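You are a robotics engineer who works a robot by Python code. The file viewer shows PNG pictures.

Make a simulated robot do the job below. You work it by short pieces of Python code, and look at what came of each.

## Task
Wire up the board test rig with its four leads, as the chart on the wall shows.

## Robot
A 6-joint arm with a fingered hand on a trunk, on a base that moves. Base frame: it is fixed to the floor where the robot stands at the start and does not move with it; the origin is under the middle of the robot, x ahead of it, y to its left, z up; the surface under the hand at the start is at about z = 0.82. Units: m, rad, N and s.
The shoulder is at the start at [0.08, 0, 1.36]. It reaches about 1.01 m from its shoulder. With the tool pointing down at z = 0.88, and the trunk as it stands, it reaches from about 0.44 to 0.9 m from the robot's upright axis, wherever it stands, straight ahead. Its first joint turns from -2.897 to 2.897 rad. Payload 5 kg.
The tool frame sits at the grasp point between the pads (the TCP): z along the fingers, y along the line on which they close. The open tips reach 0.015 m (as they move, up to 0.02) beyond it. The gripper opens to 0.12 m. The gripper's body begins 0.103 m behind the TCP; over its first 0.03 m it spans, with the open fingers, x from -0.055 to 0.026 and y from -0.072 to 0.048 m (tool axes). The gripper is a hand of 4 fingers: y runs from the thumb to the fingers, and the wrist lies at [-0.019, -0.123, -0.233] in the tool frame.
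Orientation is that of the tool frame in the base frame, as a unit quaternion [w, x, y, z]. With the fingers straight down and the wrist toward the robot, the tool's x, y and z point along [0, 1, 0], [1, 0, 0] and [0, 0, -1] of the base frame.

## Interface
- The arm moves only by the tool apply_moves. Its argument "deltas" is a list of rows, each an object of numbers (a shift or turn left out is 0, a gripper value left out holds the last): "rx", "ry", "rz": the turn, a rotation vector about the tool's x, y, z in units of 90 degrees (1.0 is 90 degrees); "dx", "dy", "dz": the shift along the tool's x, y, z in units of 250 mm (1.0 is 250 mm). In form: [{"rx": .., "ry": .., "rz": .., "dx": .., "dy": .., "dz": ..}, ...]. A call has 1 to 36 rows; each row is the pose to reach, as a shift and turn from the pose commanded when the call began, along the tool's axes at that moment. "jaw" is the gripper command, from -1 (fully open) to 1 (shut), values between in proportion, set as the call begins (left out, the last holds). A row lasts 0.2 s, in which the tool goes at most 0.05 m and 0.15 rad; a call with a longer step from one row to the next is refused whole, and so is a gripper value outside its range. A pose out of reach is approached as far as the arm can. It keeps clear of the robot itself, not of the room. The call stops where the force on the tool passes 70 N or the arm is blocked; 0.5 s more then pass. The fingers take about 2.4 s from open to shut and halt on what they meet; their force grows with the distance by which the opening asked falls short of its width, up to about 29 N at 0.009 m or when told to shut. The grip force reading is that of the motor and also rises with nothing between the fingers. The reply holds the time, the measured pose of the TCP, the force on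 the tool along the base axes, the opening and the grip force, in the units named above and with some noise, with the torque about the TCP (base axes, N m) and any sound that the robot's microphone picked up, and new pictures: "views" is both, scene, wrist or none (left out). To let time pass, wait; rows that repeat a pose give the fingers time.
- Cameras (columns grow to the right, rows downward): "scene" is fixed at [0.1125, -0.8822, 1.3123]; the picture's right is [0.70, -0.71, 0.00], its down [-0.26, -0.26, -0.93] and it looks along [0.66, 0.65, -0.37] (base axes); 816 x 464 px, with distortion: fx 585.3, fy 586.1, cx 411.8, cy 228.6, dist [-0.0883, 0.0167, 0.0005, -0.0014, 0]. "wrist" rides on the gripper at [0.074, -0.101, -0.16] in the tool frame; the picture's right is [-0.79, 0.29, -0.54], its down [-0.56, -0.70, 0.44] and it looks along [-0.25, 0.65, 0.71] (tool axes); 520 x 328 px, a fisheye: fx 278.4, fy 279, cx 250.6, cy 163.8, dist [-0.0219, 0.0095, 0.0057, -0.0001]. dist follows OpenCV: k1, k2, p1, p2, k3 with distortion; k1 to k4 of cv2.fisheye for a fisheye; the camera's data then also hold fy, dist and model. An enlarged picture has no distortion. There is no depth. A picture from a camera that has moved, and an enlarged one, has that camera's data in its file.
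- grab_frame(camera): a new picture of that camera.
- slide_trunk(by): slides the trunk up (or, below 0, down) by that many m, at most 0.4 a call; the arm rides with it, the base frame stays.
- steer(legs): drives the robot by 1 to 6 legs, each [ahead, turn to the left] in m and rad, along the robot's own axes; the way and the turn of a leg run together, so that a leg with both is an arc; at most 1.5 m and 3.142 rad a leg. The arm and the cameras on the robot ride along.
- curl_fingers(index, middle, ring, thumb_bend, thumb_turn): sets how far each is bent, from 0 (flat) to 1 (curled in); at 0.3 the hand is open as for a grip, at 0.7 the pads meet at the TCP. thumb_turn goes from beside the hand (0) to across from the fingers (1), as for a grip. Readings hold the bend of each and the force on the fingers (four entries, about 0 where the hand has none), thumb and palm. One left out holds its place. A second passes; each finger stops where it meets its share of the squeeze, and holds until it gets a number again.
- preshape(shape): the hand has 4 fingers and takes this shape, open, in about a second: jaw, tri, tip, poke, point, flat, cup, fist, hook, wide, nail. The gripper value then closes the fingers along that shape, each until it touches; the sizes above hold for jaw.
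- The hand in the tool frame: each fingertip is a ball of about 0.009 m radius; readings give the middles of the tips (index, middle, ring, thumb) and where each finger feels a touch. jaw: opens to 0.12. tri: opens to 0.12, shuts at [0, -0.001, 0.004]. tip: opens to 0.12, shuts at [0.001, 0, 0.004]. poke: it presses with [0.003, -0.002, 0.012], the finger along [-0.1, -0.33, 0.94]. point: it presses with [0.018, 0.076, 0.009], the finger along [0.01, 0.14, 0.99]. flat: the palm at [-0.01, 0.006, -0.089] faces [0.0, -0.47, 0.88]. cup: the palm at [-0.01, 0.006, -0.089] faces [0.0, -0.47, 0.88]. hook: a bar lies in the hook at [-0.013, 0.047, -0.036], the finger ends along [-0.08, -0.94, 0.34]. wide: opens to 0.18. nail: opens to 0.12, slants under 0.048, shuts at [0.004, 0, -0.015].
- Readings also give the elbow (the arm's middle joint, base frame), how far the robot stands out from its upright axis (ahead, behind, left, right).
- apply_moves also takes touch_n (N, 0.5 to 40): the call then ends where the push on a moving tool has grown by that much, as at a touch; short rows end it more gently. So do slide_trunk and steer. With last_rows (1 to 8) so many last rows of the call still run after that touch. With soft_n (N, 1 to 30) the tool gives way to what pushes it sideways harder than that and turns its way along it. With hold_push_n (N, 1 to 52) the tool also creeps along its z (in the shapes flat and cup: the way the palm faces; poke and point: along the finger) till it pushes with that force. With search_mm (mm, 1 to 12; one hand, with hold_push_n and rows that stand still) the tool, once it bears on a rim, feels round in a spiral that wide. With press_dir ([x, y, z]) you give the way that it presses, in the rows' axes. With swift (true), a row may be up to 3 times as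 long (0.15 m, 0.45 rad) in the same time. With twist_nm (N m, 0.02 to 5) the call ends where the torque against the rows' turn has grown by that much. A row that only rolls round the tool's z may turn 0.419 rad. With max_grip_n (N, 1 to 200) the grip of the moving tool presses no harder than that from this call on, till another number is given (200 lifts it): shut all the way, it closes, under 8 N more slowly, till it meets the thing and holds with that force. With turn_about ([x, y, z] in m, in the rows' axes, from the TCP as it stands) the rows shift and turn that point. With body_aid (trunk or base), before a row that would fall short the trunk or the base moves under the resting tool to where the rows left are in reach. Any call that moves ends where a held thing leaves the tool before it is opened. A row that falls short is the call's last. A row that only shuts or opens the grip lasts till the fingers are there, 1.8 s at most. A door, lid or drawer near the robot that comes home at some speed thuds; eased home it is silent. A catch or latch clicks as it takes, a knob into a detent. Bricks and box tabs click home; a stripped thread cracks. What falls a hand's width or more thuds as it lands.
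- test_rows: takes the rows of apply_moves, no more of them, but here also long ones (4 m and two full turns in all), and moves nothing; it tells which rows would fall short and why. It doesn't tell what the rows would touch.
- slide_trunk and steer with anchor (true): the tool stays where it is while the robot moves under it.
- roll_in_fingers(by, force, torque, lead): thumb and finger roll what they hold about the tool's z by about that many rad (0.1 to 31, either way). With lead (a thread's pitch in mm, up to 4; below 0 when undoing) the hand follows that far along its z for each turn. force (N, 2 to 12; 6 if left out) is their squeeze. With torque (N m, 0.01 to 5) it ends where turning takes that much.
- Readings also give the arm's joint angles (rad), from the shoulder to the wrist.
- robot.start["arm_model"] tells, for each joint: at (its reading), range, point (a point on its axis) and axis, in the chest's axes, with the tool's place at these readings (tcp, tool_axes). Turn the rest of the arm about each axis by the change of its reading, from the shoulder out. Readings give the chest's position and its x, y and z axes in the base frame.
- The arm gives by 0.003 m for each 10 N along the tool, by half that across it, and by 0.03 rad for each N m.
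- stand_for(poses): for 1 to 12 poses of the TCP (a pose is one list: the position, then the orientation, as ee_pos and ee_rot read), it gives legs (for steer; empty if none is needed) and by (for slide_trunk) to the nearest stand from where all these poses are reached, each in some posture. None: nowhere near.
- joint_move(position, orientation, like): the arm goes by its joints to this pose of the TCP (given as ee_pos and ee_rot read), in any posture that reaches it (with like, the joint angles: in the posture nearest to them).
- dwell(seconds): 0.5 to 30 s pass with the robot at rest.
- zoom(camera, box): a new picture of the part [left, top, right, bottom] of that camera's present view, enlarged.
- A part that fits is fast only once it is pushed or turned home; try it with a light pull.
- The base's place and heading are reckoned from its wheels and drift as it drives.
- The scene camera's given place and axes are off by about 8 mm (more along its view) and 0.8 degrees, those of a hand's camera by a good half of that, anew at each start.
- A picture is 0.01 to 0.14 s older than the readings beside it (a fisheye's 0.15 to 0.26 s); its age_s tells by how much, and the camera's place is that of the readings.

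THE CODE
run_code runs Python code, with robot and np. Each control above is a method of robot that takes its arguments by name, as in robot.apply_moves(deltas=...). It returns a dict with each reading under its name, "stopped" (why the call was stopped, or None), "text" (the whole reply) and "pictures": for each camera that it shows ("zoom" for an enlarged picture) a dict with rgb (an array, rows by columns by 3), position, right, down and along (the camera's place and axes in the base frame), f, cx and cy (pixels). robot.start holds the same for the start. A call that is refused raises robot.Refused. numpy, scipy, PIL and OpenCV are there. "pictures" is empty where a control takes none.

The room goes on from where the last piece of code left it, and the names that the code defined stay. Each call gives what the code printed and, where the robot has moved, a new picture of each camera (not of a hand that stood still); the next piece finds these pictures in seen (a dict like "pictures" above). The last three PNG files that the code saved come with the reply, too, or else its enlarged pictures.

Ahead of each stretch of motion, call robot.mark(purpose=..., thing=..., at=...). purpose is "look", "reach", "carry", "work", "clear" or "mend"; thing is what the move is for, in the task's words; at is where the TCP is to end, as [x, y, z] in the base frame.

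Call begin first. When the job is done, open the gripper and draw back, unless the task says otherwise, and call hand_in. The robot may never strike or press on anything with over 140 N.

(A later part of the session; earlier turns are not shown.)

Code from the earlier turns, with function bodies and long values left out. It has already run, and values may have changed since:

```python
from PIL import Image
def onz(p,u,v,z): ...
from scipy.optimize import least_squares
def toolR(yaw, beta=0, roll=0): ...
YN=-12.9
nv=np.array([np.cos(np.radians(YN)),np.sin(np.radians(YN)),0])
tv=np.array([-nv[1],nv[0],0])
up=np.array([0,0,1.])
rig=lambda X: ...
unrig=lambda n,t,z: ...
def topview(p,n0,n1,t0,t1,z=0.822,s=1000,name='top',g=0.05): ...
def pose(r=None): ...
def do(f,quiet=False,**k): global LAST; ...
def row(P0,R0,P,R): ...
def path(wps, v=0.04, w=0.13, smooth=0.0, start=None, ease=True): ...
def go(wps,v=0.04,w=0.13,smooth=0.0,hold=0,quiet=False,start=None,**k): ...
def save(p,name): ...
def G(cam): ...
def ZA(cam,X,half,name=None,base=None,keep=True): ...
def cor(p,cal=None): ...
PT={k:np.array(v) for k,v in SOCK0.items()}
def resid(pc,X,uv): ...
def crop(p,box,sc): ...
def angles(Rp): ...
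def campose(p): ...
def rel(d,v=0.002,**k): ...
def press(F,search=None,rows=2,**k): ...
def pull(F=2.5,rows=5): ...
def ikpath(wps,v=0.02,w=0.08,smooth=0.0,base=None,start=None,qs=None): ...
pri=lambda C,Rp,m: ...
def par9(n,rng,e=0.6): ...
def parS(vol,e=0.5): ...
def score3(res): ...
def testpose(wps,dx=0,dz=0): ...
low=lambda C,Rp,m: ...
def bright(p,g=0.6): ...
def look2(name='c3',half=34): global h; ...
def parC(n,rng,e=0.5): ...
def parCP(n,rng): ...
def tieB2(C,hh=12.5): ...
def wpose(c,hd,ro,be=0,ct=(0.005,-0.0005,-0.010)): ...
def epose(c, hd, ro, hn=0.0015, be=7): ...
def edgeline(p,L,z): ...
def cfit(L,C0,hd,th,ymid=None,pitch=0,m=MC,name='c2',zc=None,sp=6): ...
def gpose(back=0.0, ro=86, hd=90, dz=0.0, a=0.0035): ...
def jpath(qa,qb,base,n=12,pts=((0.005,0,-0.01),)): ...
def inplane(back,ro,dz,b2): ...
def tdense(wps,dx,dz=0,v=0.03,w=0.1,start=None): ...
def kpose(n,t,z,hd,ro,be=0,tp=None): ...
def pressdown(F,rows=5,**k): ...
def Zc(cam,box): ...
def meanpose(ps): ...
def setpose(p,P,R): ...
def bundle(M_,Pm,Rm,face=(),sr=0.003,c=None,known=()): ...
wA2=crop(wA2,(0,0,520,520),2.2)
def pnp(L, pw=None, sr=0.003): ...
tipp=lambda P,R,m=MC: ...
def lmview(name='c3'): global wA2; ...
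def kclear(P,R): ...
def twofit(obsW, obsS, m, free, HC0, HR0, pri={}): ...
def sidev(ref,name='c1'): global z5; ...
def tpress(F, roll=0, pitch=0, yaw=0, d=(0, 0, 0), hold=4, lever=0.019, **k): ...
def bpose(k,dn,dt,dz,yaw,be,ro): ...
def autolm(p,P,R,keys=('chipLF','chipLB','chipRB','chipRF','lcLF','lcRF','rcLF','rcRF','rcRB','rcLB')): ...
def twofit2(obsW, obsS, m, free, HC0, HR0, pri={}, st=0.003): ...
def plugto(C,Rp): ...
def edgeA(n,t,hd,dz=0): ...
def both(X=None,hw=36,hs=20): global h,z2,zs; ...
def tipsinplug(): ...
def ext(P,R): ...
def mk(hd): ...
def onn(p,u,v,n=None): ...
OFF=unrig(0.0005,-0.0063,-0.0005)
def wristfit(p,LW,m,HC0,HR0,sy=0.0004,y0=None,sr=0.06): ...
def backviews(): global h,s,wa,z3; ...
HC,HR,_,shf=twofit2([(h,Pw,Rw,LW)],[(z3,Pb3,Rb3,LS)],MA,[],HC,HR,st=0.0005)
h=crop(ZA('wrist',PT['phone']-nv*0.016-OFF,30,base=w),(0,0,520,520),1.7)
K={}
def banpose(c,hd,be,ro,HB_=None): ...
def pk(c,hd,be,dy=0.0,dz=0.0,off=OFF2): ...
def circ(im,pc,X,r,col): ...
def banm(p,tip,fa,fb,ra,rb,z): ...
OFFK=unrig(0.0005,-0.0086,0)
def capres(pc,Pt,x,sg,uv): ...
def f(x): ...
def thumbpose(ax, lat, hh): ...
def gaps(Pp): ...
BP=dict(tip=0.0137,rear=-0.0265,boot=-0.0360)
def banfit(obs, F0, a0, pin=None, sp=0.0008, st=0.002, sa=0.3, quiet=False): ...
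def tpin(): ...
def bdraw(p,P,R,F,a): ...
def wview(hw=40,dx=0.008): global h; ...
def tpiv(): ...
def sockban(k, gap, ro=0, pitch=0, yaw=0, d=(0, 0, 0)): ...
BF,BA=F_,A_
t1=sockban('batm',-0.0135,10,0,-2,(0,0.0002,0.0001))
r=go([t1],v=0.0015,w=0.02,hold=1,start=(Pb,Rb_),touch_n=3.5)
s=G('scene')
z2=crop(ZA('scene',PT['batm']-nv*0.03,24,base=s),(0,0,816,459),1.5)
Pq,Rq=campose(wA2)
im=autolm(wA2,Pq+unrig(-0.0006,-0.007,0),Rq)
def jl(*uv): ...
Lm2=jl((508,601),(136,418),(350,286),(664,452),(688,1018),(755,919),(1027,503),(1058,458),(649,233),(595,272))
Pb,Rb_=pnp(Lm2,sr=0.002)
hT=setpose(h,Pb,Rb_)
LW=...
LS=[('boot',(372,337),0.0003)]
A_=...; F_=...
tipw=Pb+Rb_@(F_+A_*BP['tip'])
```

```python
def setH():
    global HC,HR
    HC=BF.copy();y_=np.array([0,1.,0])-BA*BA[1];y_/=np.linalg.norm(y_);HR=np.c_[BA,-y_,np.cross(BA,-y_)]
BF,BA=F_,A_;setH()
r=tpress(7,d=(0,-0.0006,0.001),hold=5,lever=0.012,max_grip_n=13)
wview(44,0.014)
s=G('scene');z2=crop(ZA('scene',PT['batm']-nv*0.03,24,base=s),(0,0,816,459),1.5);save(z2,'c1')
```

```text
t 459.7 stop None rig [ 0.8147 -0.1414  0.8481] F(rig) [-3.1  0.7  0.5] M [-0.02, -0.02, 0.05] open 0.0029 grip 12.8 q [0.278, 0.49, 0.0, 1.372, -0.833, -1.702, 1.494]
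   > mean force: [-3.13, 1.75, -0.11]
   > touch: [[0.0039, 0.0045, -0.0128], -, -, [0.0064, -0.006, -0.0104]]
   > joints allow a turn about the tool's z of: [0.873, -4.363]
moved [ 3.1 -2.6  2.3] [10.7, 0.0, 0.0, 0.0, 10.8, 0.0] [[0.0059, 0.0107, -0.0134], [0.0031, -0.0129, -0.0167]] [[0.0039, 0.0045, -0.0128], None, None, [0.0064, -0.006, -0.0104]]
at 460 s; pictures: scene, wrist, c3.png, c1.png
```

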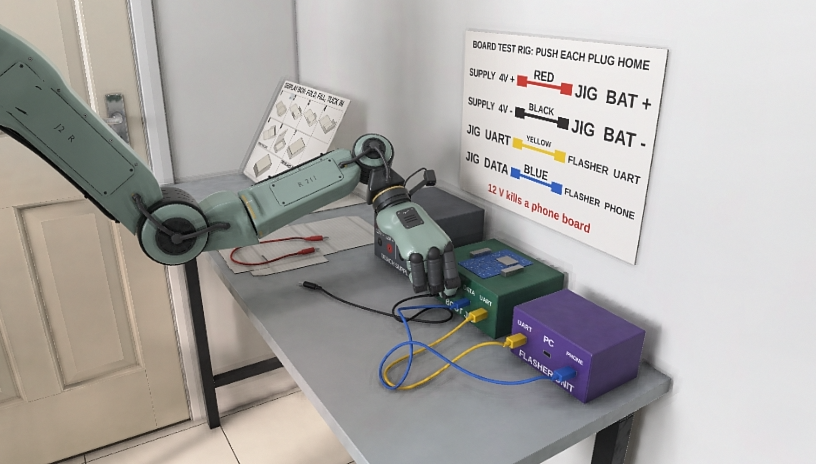

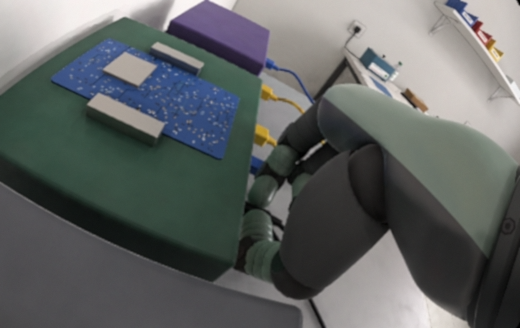

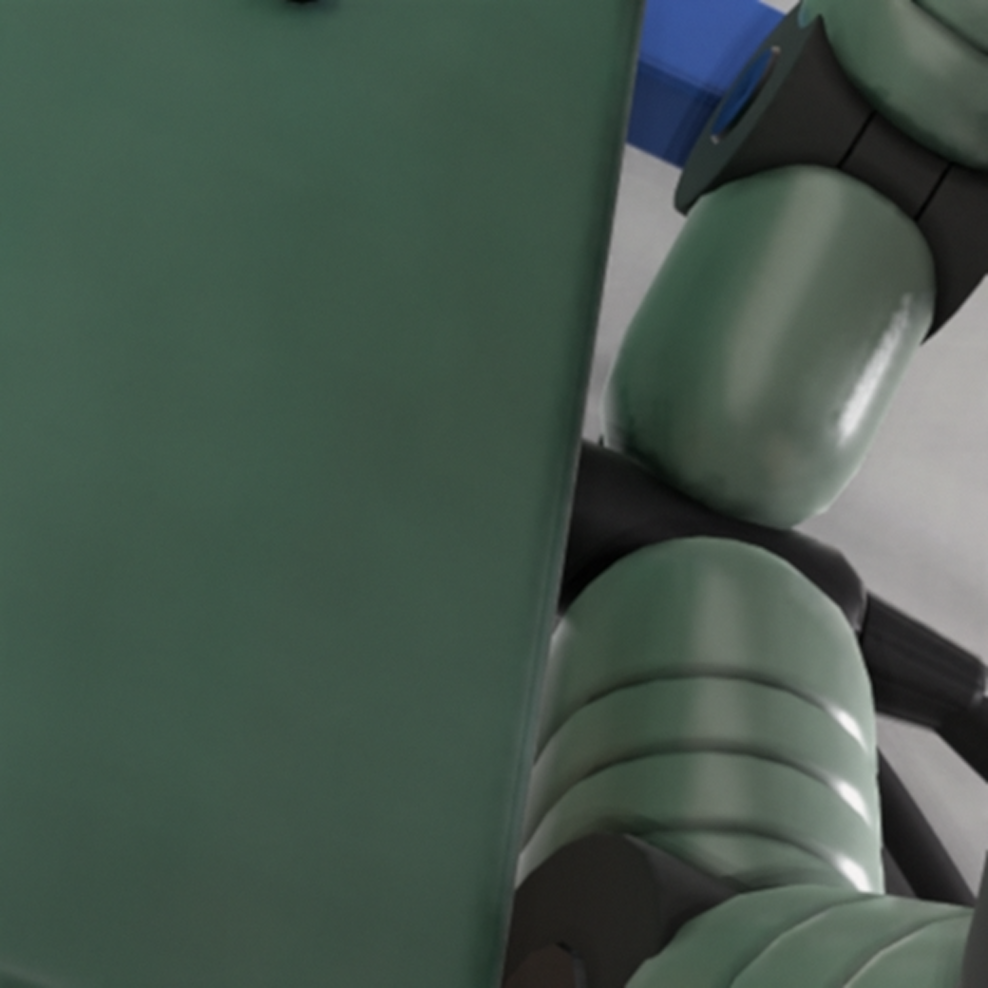

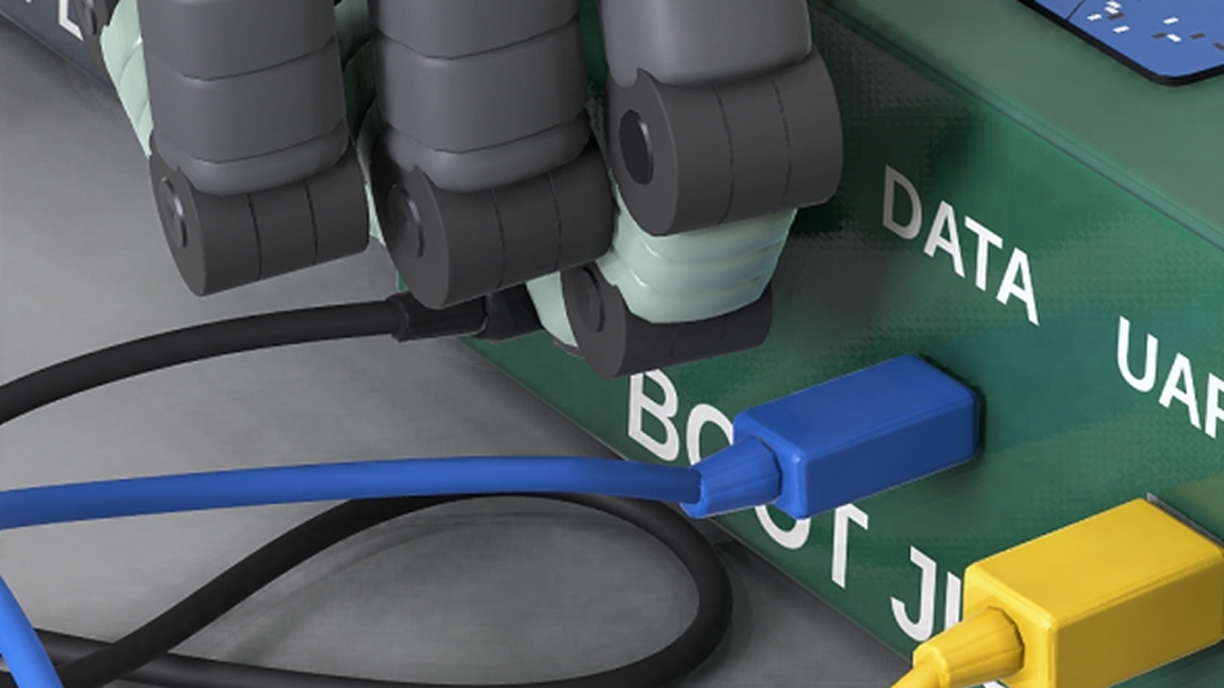

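```python
r=tpress(11,d=(0,0.0008,0),hold=7,lever=0.008)
wview(44,0.014)
s=G('scene');z2=crop(ZA('scene',PT['batm']-nv*0.03,24,base=s),(0,0,816,459),1.5);save(z2,'c1')
```

```text
t 461.6 stop None rig [ 0.818  -0.1413  0.8491] F(rig) [-10.2  -1.   -0.2] M [-0.04, -0.11, 0.05] open 0.0025 grip 13.2 q [0.278, 0.503, 0.0, 1.347, -0.833, -1.698, 1.503]
   > mean force: [-7.8, 1.41, 0.27]
   > touch: [[0.0033, 0.0036, -0.0108], -, -, [0.0046, -0.0055, -0.0111]]
   > joints allow a turn about the tool's z of: [1.396, -4.189]
moved [3.3 0.  1. ] [12.3, 0.0, 0.0, 0.0, 10.3, 0.1] [[0.0059, 0.0107, -0.0134], [0.002, -0.0117, -0.0169]] [[0.0033, 0.0036, -0.0108], None, None, [0.0046, -0.0055, -0.0111]]
at 462 s; pictures: scene, wrist, c3.png, c1.png
```

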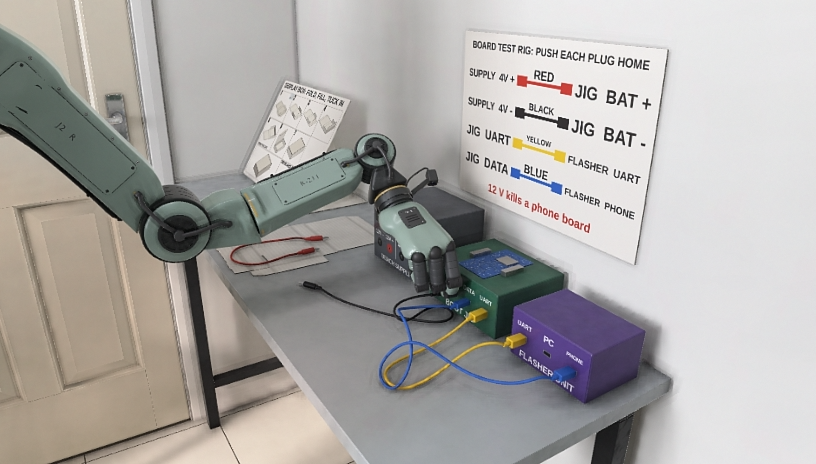

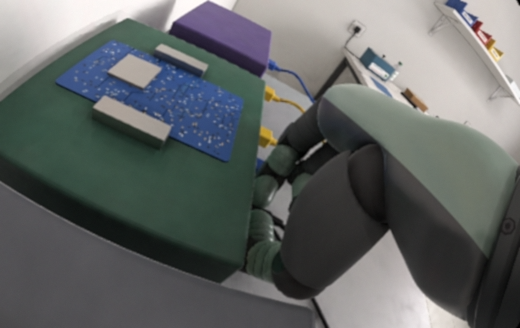

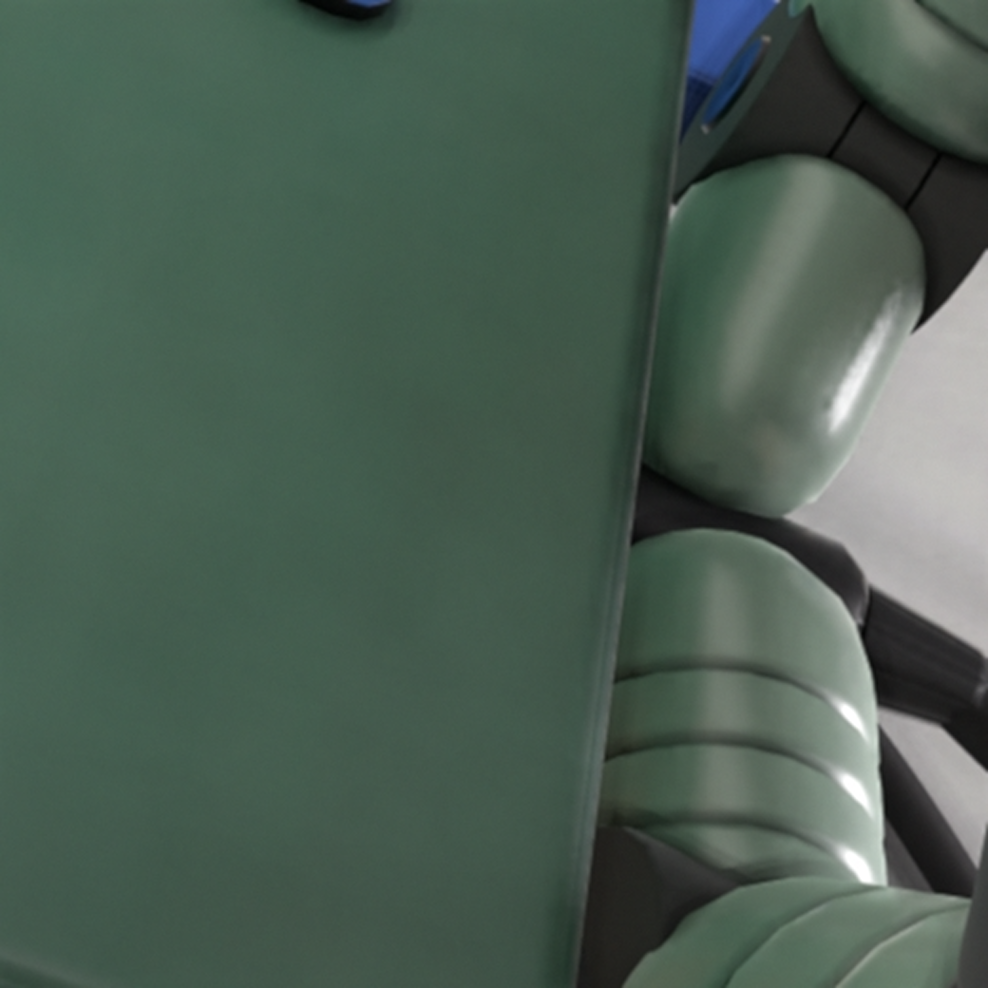

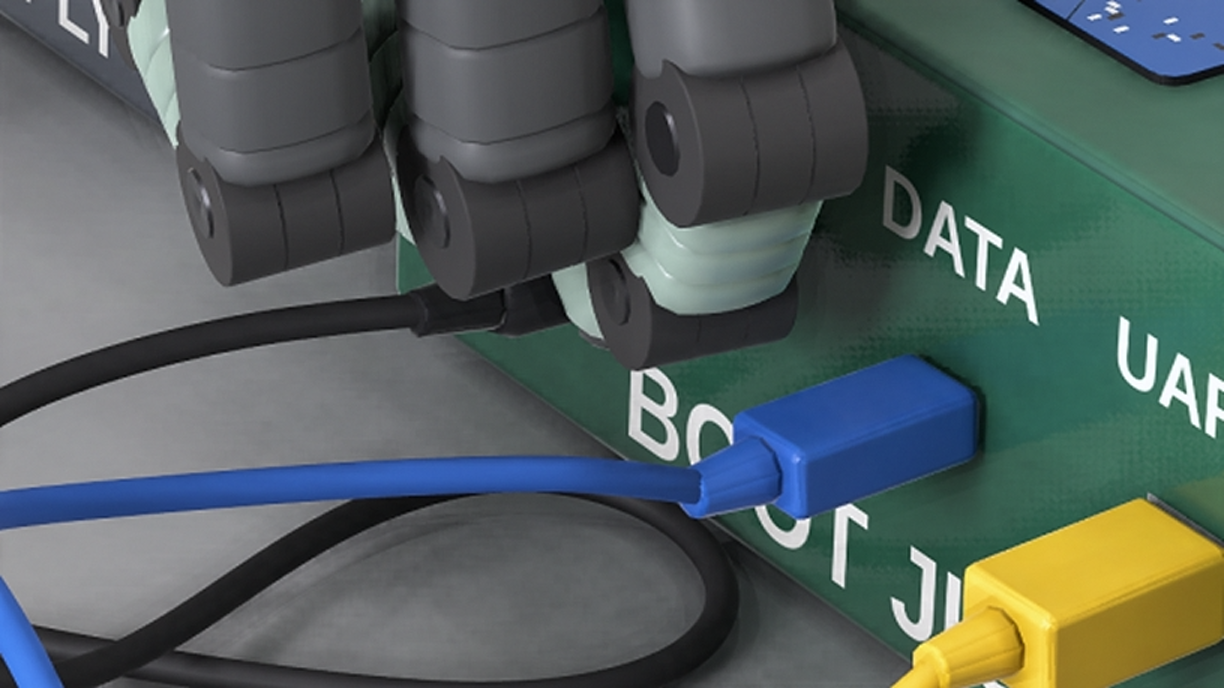

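```python
def depth(k,uv,p=None,L=-BP['boot']):
    pc=cor(p or z2);s_=least_squares(lambda x:resid(pc,PT[k]-nv*x[0]+up*x[1],uv),[0.04,0],x_scale=0.001);print('gap %.1f mm, boot off axis (as height) %.1f mm'%((s_.x[0]-L)*1000,s_.x[1]*1000))
for uv in ((327,344),(372,337),(398,317),(418,312)): depth('batm',uv)
```

```text
gap 17.5 mm, boot off axis (as height) 1.4 mm
gap 11.3 mm, boot off axis (as height) 0.5 mm
gap 7.8 mm, boot off axis (as height) 2.1 mm
gap 5.0 mm, boot off axis (as height) 2.0 mm
at 462 s; pictures: none, as the robot has not moved
```

```python
r=tpress(15,d=(0,0.0,-0.0018),hold=7,lever=0.006)
s=G('scene');z2=crop(ZA('scene',PT['batm']-nv*0.03,24,base=s),(0,0,816,459),1.5);save(z2,'c1')
```

```text
t 463.5 stop None rig [ 0.8225 -0.142   0.8474] F(rig) [-9.7 -1.3  1.8] M [0.0, -0.12, 0.04] open 0.0027 grip 12.6 q [0.278, 0.513, 0.0, 1.328, -0.831, -1.688, 1.511]
   > mean force: [-11.15, 2.03, 1.94]
   > touch: [[0.0041, 0.0041, -0.0113], -, -, [0.0049, -0.0061, -0.012]]
   > joints allow a turn about the tool's z of: [1.396, -4.014]
   > heard: snap
moved [ 4.5 -0.6 -1.7] [13.5, 0.1, 0.0, 0.1, 10.8, 0.0] [[0.0059, 0.0107, -0.0134], [0.002, -0.0117, -0.0169]] [[0.0041, 0.0041, -0.0113], None, None, [0.0049, -0.0061, -0.012]]
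at 464 s; pictures: scene, wrist, c1.png
```

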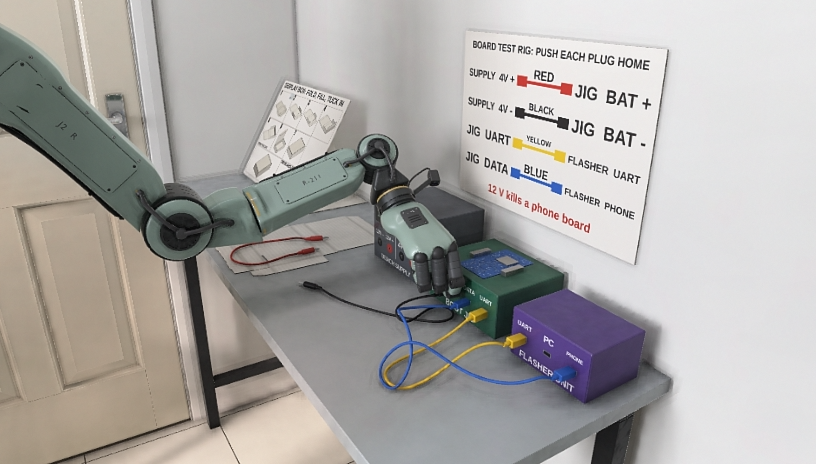

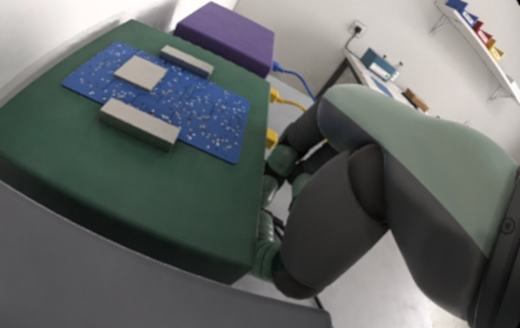

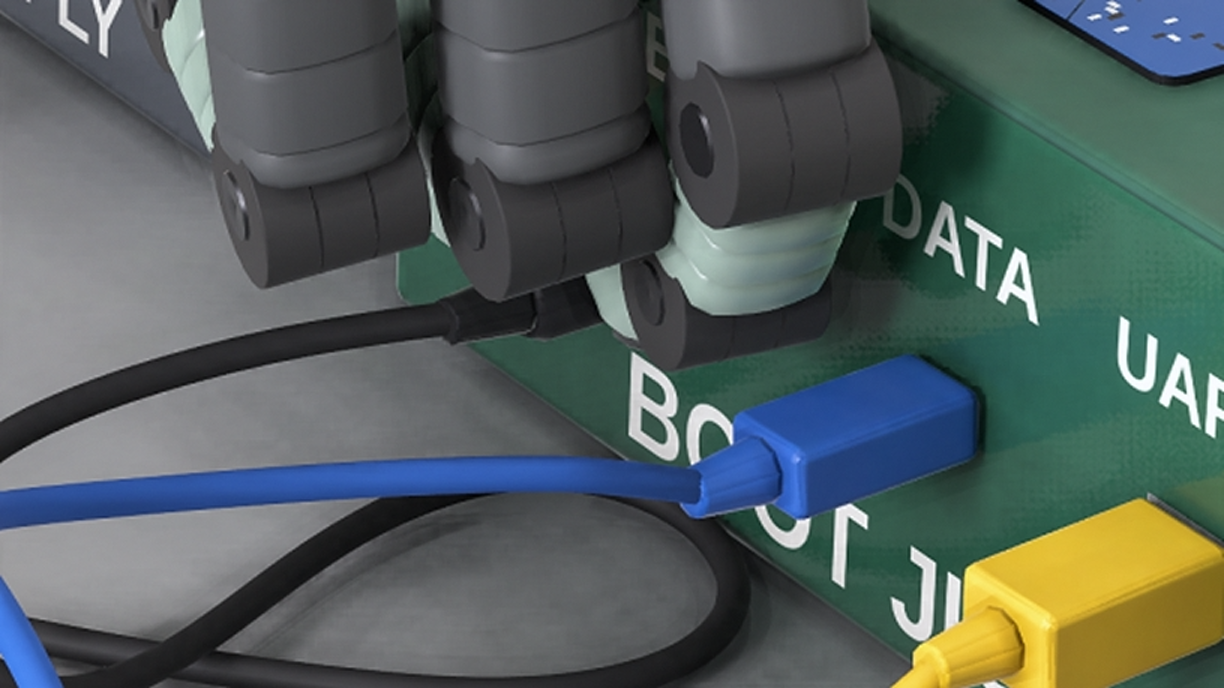

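```python
depth('batm',(449,320))
r=pull(2.5,rows=8)
s=G('scene');z2=crop(ZA('scene',PT['batm']-nv*0.03,24,base=s),(0,0,816,459),1.5);save(z2,'c1')
```

```text
gap 0.6 mm, boot off axis (as height) -0.3 mm
t 465.3 stop None rig [ 0.8199 -0.1414  0.8463] F(rig) [ 4.5 -1.7  2.3] M [0.0, 0.04, 0.07] open 0.0027 grip 13.3 q [0.276, 0.501, 0.0, 1.351, -0.831, -1.693, 1.501]
   > mean force: [0.89, -1.82, 1.76]
   > touch: [[0.0042, 0.0041, -0.011], -, -, [0.0069, -0.0061, -0.0114]]
   > joints allow a turn about the tool's z of: [1.396, -4.363]
moved [-2.6  0.5 -1.1] [[0.0059, 0.0107, -0.0134], [0.0049, -0.0128, -0.0167]]
at 465 s; pictures: scene, wrist, c1.png
```

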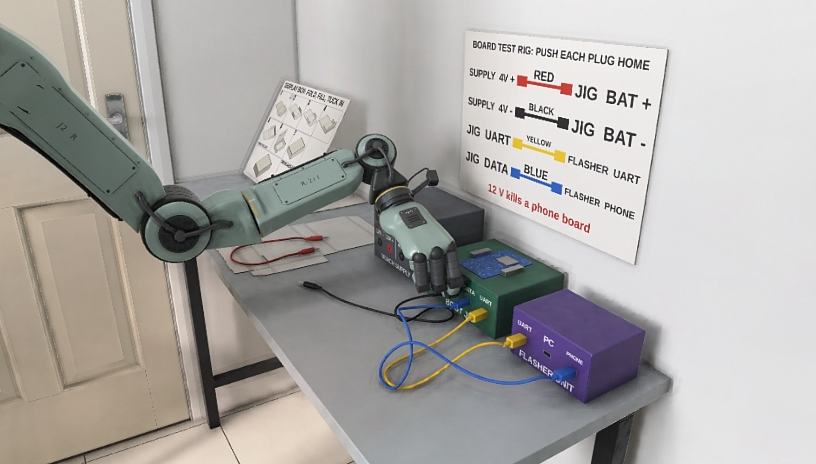

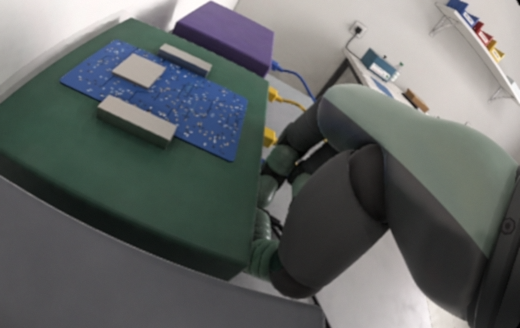

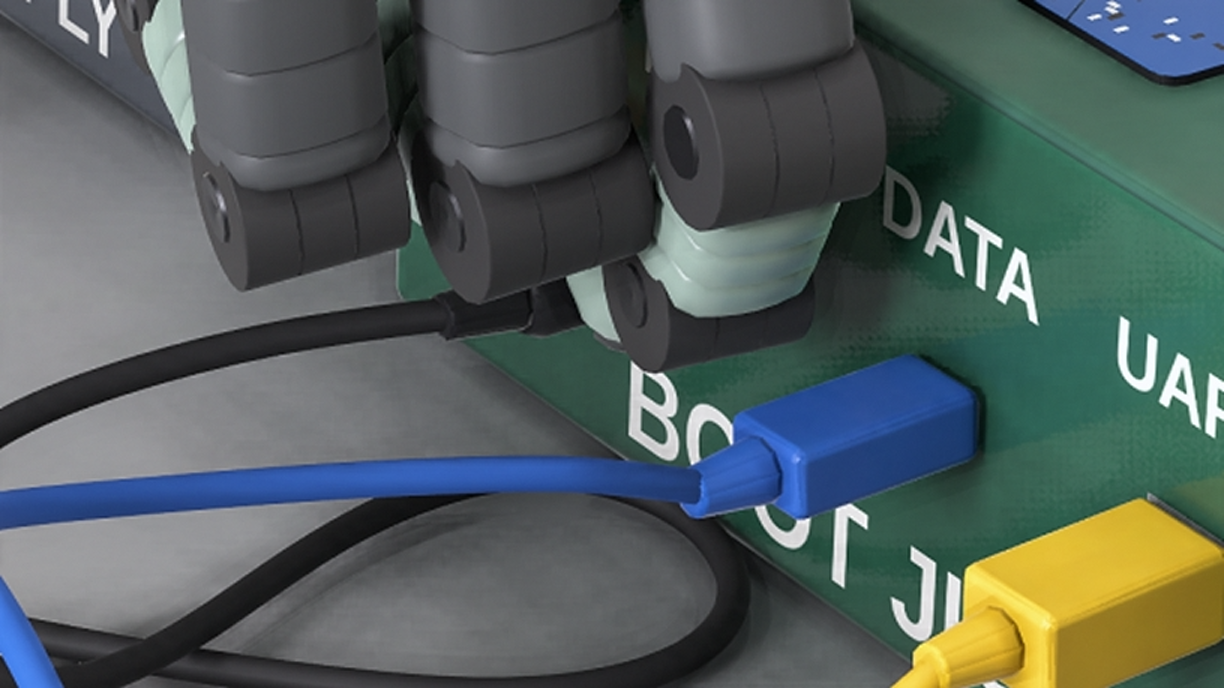

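```python
zK=crop(ZA('scene',K['k1'][0],18,base=s),(0,0,816,459),1.5);save(zK,'c1')
topview(cor(s),0.52,0.88,-0.42,0.32,z=0.824,s=1500,name='top')
```

```text
at 465 s; pictures: c1.png, top.png
```

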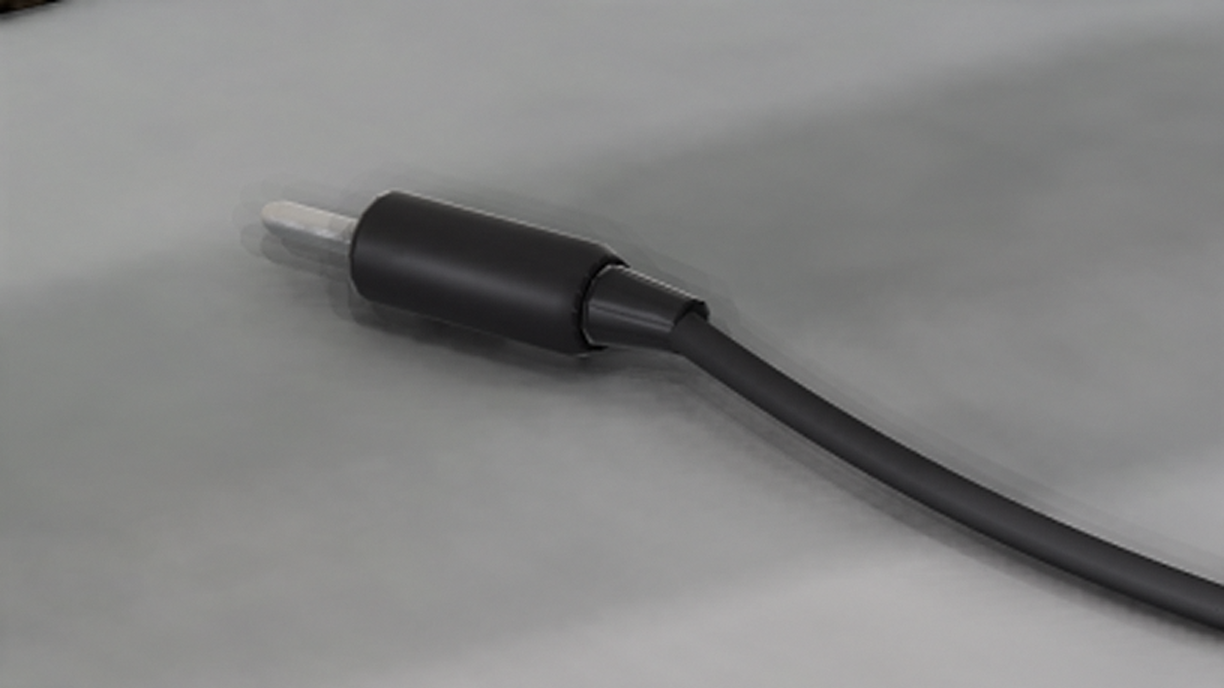

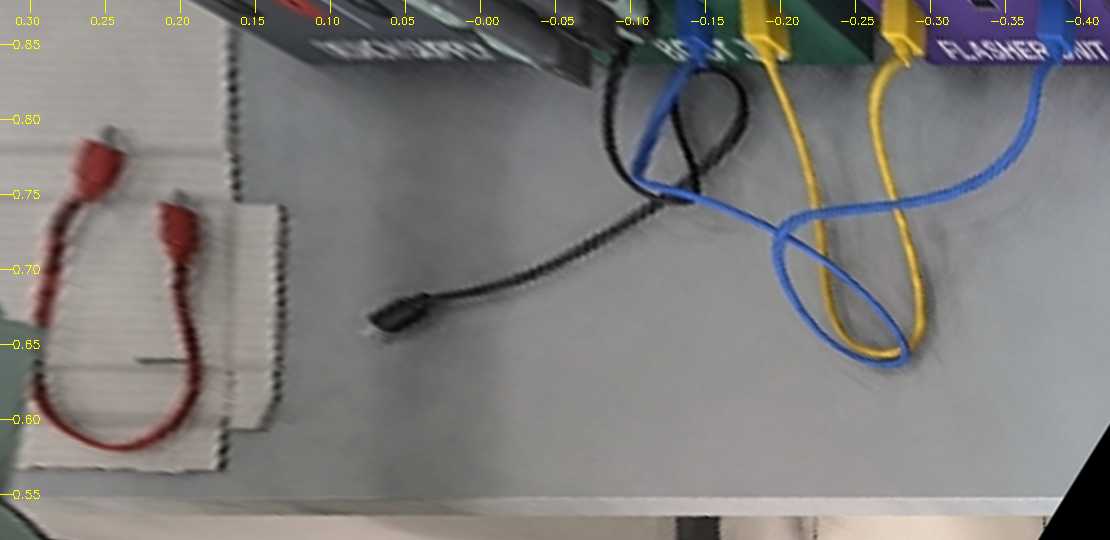

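```python
T_=onz(cor(zK),264,214,0.826);B_=onz(cor(zK),690,326,0.826);a1=(T_-B_)/np.linalg.norm(T_-B_);hd1=np.degrees(np.arctan2(a1@tv,a1@nv))
F1=(T_+B_)/2+a1*(0.01115);print(rig(F1),hd1,np.linalg.norm(T_-B_))
PB=np.array([0.0040,-0.0005,-0.0155])   # middle between the two tip balls
def pickp(F,hd,be,hh=0.0,back=0.0175,z0=0.8200,dh=-2.0):
    a=unrig(np.cos(np.radians(hd)),np.sin(np.radians(hd)),0);R=toolR(YN+hd+dh,be,0);X=F-a*back;X[2]=z0+0.0108+hh;return X-R@PB,R
hov=pickp(F1-OFFK,hd1,15,0.016)
P,R=pose()
W=[(P+unrig(-0.004,0,0.018),R),(P+unrig(-0.035,0.02,0.045),toolR(YN+8,10,-5)),(unrig(0.715,-0.02,0.885),toolR(YN+65,13,0)),(hov[0]+unrig(0.004,-0.012,0.022),toolR(YN+hd1-10,15,0)),hov]
ikpath(W,v=0.03,w=0.12,smooth=0.7)
pl=path(W,0.03,0.12,0.7,None);t_=robot.test_rows(deltas=[row(P,R,p_,R_) for p_,R_ in pl])['text'][:60];print(t_)
if 'every' in t_:
    r=press(4,rows=4)
    robot.mark(purpose='clear',thing='black plug in JIG BAT-',at=[float(x) for x in W[1][0]])
    r=do(robot.apply_moves,deltas=[{}]*3,jaw=0.72);print(r['finger forces'],r['fingertips'][::3])
    P,R=pose();W[0]=(P+unrig(-0.003,0,0.018),R)
    r=go(W[:1],v=0.009,touch_n=4)
    if not r['stopped']:
        robot.mark(purpose='reach',thing='black lead, second plug',at=[float(x) for x in pickp(F1-OFFK,hd1,15)[0]])
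        r=go(W[1:],v=0.03,w=0.12,smooth=0.7,hold=1,jaw=0.66);cur=hov
        both(F1-OFFK+up*0.004-a1*0.008,46,24)
        z4=crop(ZA('scene',PT['batm']-nv*0.02,16),(0,0,816,459),1.3);save(z4,'c2')
```

```text
[0.6623 0.0599 0.826 ] 120.48656301290741 0.04943051114521732
rows 21 maxerr 0.0000 qmin [ 0.28  0.07  0.    1.39 -0.83 -1.72 -0.54] qmax [ 0.56  0.5   0.    2.14  0.62 -1.55  1.48] maxstep 0.15 elbow low z,n [0.929 0.282]
every row is in reach
fingertips at the last pose, as now be
t 466.3 stop None rig [ 0.8212 -0.1402  0.8463] F(rig) [-3.5  0.1  3.8] M [-0.01, -0.03, 0.03] open 0.0027 grip 13.2 q [0.276, 0.508, 0.0, 1.337, -0.831, -1.691, 1.508]
   > mean force: [-2.19, -0.35, 2.74]
   > touch: [[0.0039, 0.0041, -0.012], -, -, [0.0059, -0.0066, -0.0118]]
   > joints allow a turn about the tool's z of: [1.396, -4.189]
moved [1.4 1.2 0. ] [14.1, 0.1, 0.0, 0.1, 11.5, 0.0] [[0.0059, 0.0107, -0.0134], [0.0032, -0.0122, -0.017]]
t 468.7 stop None rig [ 0.821  -0.1402  0.8464] F(rig) [0.5 0.2 0.3] M [-0.01, 0.01, 0.01] open 0.0189 grip 0.0 q [0.278, 0.506, 0.0, 1.34, -0.831, -1.693, 1.504]
   > mean force: [-0.09, -0.59, 0.46]
   > joints allow a turn about the tool's z of: [1.396, -4.189]
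[0.0, 0.1, 0.0, 0.0, 0.0, 0.1] [[0.0043, 0.018, -0.0144], [0.0034, -0.0183, -0.0165]]
t 470.0 stop None rig [ 0.8195 -0.1393  0.8651] F(rig) [ 0.3 -0.9 -0.2] M [-0.04, 0.0, 0.0] open 0.0186 grip 0.1 q [0.276, 0.513, 0.0, 1.382, -0.836, -1.726, 1.47]
   > joints allow a turn about the tool's z of: [0.698, -4.363]
t 474.6 stop None rig [0.6701 0.0526 0.83  ] F(rig) [-0.5  0.8 -0.7] M [0.0, -0.01, 0.01] open 0.0202 grip 0.0 q [0.548, 0.106, 0.0, 1.932, 0.621, -1.686, -0.548]
   > joints allow a turn about the tool's z of: [1.571, -0.873]
[[0.0037, 0.0197, -0.0153], [0.0018, -0.0201, -0.0173]] [0.0, 0.0, 0.0, 0.0, 0.0, 0.0] None
at 475 s; pictures: scene, wrist, c3.png, c1.png, c2.png
```

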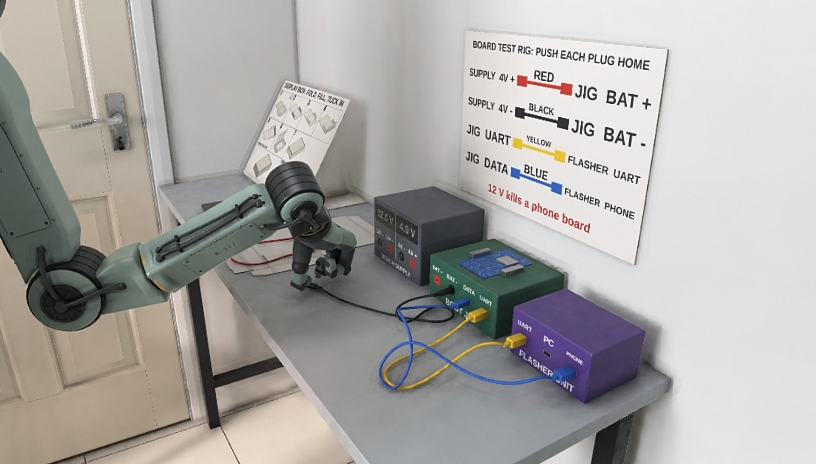

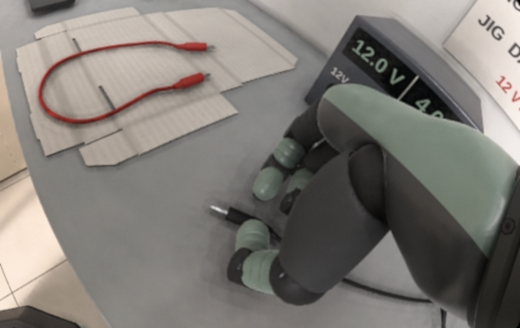

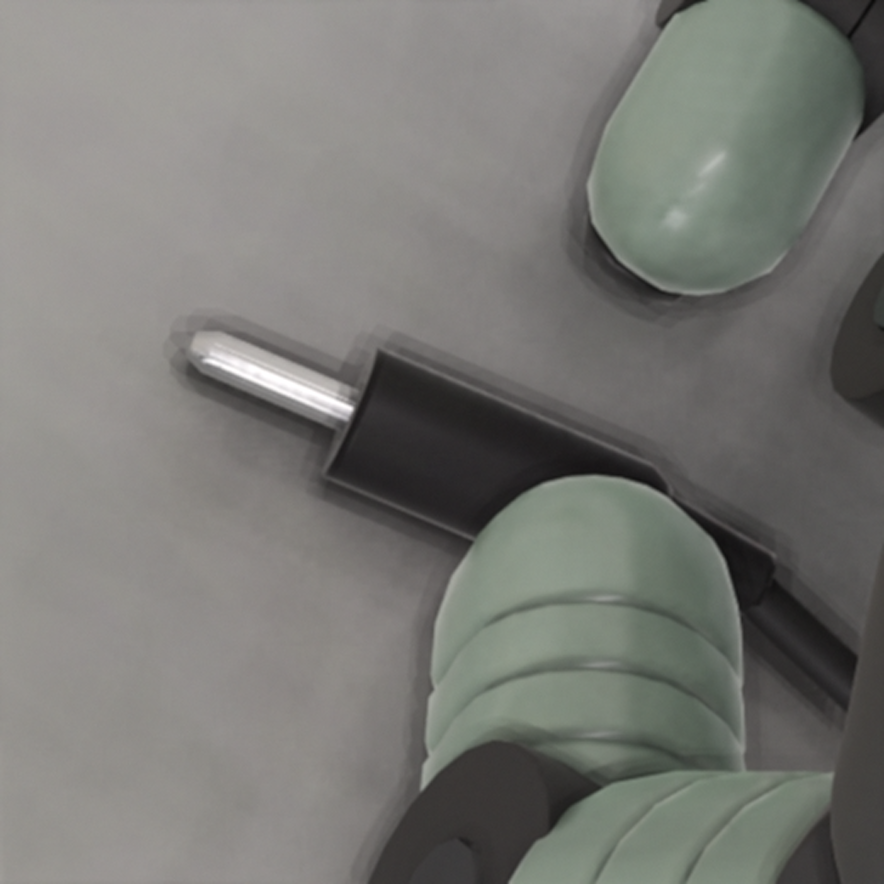

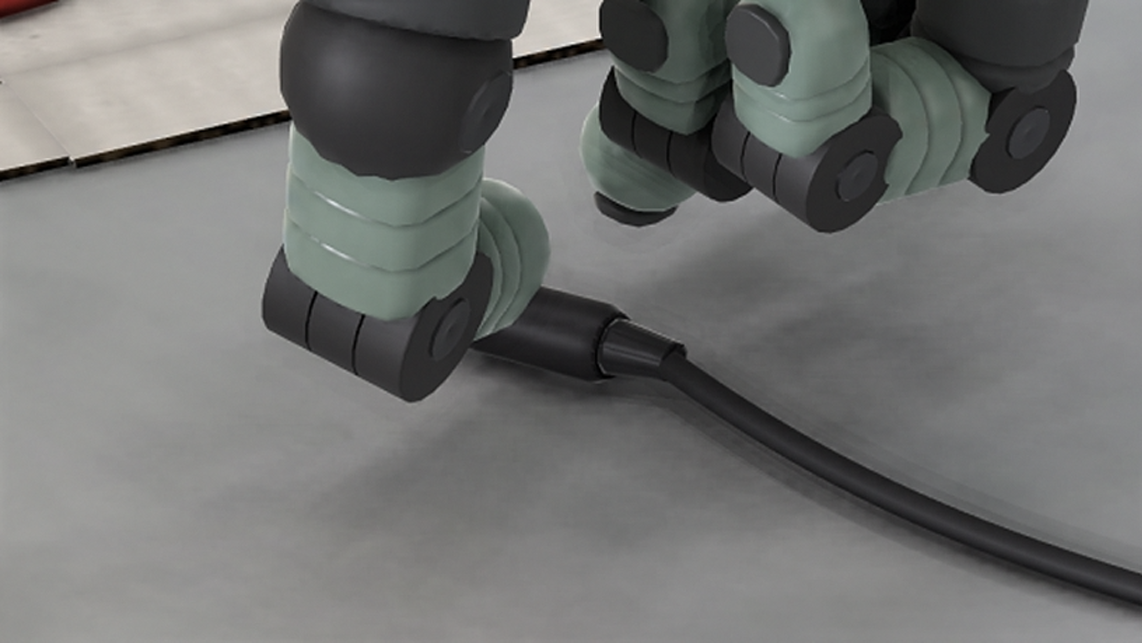

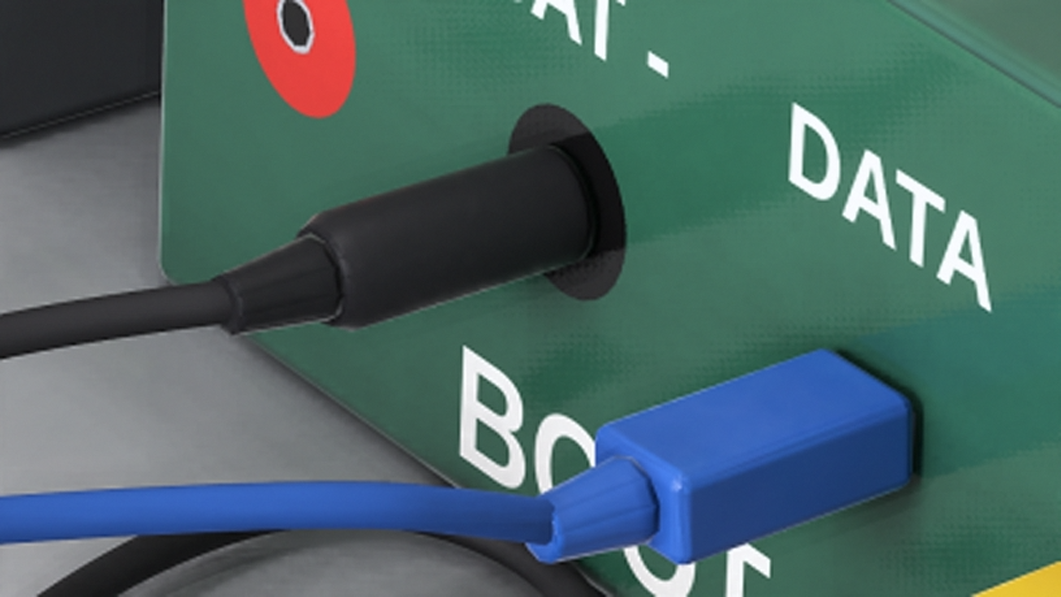

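```python
depth('batm',(229,305),z4)
def banm2(p,tip,fa,fb,boot,z):
    pc=cor(p);T=onz(pc,*tip,z);F=(onz(pc,*fa,z)+onz(pc,*fb,z))/2;B=onz(pc,*boot,z);a_=(T-B)/np.linalg.norm(T-B);hd=np.degrees(np.arctan2(a_@tv,a_@nv))
    print('tip',rig(T),'front',rig(F),'hd %.1f'%hd,'len %.4f'%np.linalg.norm(T-B));return F,hd
Fw,hw_=banm2(h,(189,347),(378,349),(323,478),(762,582),0.8255)
Pw,Rw=campose(h);print(rig(Pw),rig(pose()[0]))
t1=pickp(Fw,hw_,15,0.0008);print(rig(t1[0]))
r=go([t1],v=0.006,touch_n=2.5,start=(Pw,Rw))
r=pressdown(3,rows=4)
both(Fw-a1*0.012,46,24)
```

```text
gap 0.3 mm, boot off axis (as height) -0.5 mm
tip [0.6548 0.0778 0.8255] front [0.6621 0.0661 0.8255] hd 121.4 len 0.0496
[0.6712 0.052  0.8294] [0.6701 0.0526 0.83  ]
[0.6715 0.0516 0.8156]
t 475.7 stop None rig [0.6726 0.0513 0.8169] F(rig) [-0.6 -0.4  0. ] M [0.03, 0.0, 0.01] open 0.0202 grip 0.0 q [0.552, 0.105, 0.0, 1.89, 0.627, -1.665, -0.576]
   > joints allow a turn about the tool's z of: [1.745, -0.873]
t 476.9 stop None rig [0.6712 0.0517 0.8146] F(rig) [-0.5 -0.8  5.5] M [-0.05, 0.03, 0.0] open 0.0208 grip 0.0 q [0.552, 0.105, 0.0, 1.885, 0.625, -1.656, -0.581]
   > mean force: [0.02, 0.27, 1.93]
   > touch: [[-0.0012, 0.0126, -0.0073], -, -, [-0.0023, -0.0135, -0.0065]]
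   > joints allow a turn about the tool's z of: [1.745, -0.873]
moved [-1.4  0.4 -2.3]
[[0.0037, 0.0197, -0.0153], [0.0038, -0.0204, -0.017]] [0.9, 0.0, 0.0, 0.1, 3.9, 0.0] [[-0.0012, 0.0126, -0.0073], None, None, [-0.0023, -0.0135, -0.0065]]
at 477 s; pictures: scene, wrist, c3.png, c1.png
```

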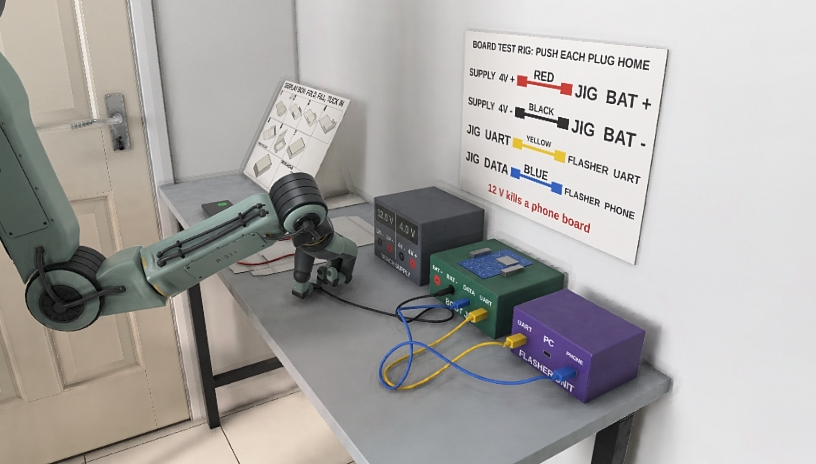

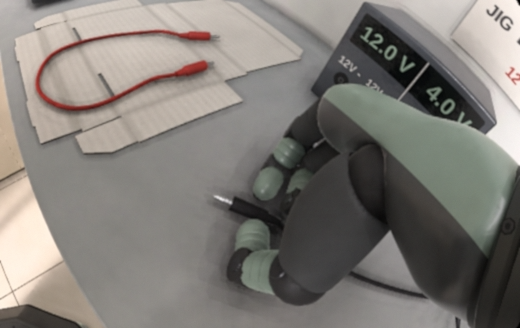

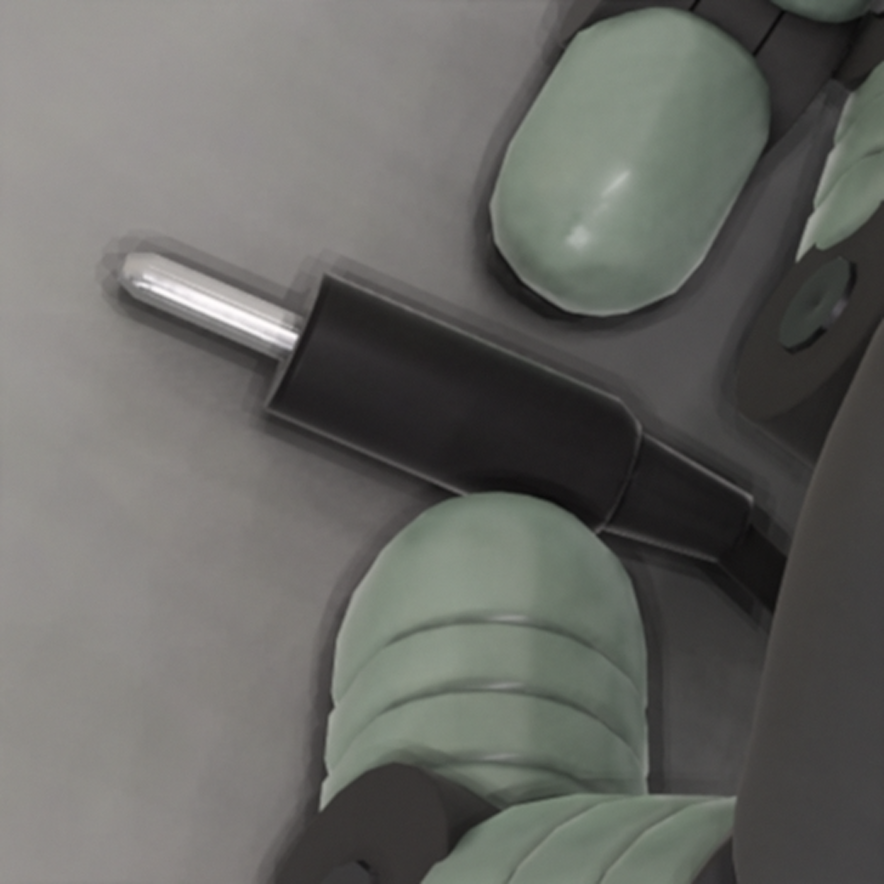

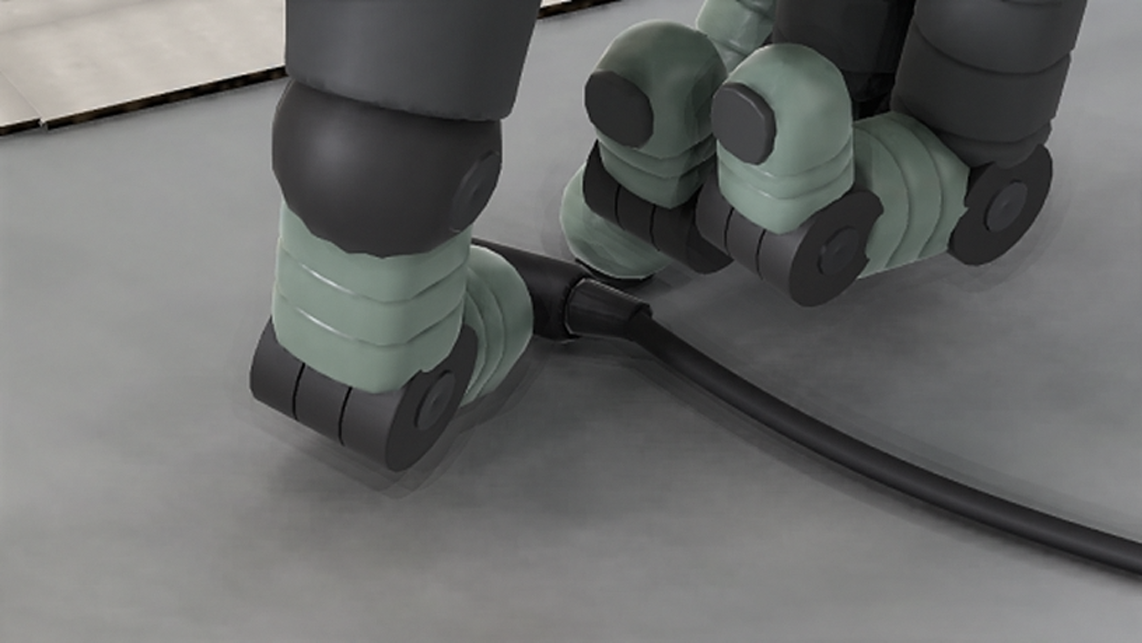

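```python
P,R=pose()
r=do(robot.apply_moves,deltas=[{}],jaw=1.0,max_grip_n=5,hold_push_n=3,press_dir=[float(x) for x in -R.T@up])
robot.mark(purpose='carry',thing='black lead, second plug to SUPPLY 4V-',at=[float(x) for x in PT['s4m']-nv*0.02])
r=rel(up*0.013,v=0.004)
if r.get('touch') and r['touch'][0] and r['touch'][3]:
    r=rel(up*0.005,v=0.002,hold=2,max_grip_n=12)
    both(None,40,16);wview()
```

```text
t 477.6 stop None rig [0.6712 0.0512 0.8145] F(rig) [-0.8 -0.4  2.3] M [0.0, -0.02, -0.02] open 0.0103 grip 0.0 q [0.552, 0.105, 0.0, 1.885, 0.627, -1.658, -0.581]
   > touch: [[0.0003, 0.0127, -0.0083], -, -, [-0.0011, -0.0091, -0.0079]]
   > joints allow a turn about the tool's z of: [1.745, -0.873]
t 479.0 stop None rig [0.6718 0.0503 0.825 ] F(rig) [-0.4 -0.3  0.2] M [0.03, -0.02, 0.0] open 0.0032 grip 5.1 q [0.553, 0.112, 0.0, 1.913, 0.628, -1.686, -0.56]
   > touch: [[0.0042, 0.0034, -0.0107], -, -, [0.003, -0.0075, -0.0117]]
   > joints allow a turn about the tool's z of: [1.571, -0.873]
t 480.5 stop None rig [0.6714 0.0512 0.8303] F(rig) [ 0.1  0.  -1.1] M [0.02, 0.01, 0.0] open 0.0022 grip 5.5 q [0.552, 0.117, 0.0, 1.922, 0.628, -1.698, -0.552]
   > mean force: [-0.32, 0.3, -0.43]
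   > touch: [[0.0035, 0.0026, -0.0114], -, -, [0.0044, -0.007, -0.0112]]
   > joints allow a turn about the tool's z of: [1.571, -0.873]
[[0.0048, 0.01, -0.014], [0.0026, -0.0142, -0.0163]] [5.2, 0.0, 0.1, 0.0, 5.2, 0.0] [[0.0035, 0.0026, -0.0114], None, None, [0.0044, -0.007, -0.0112]]
at 481 s; pictures: scene, wrist, c1.png, c3.png
```

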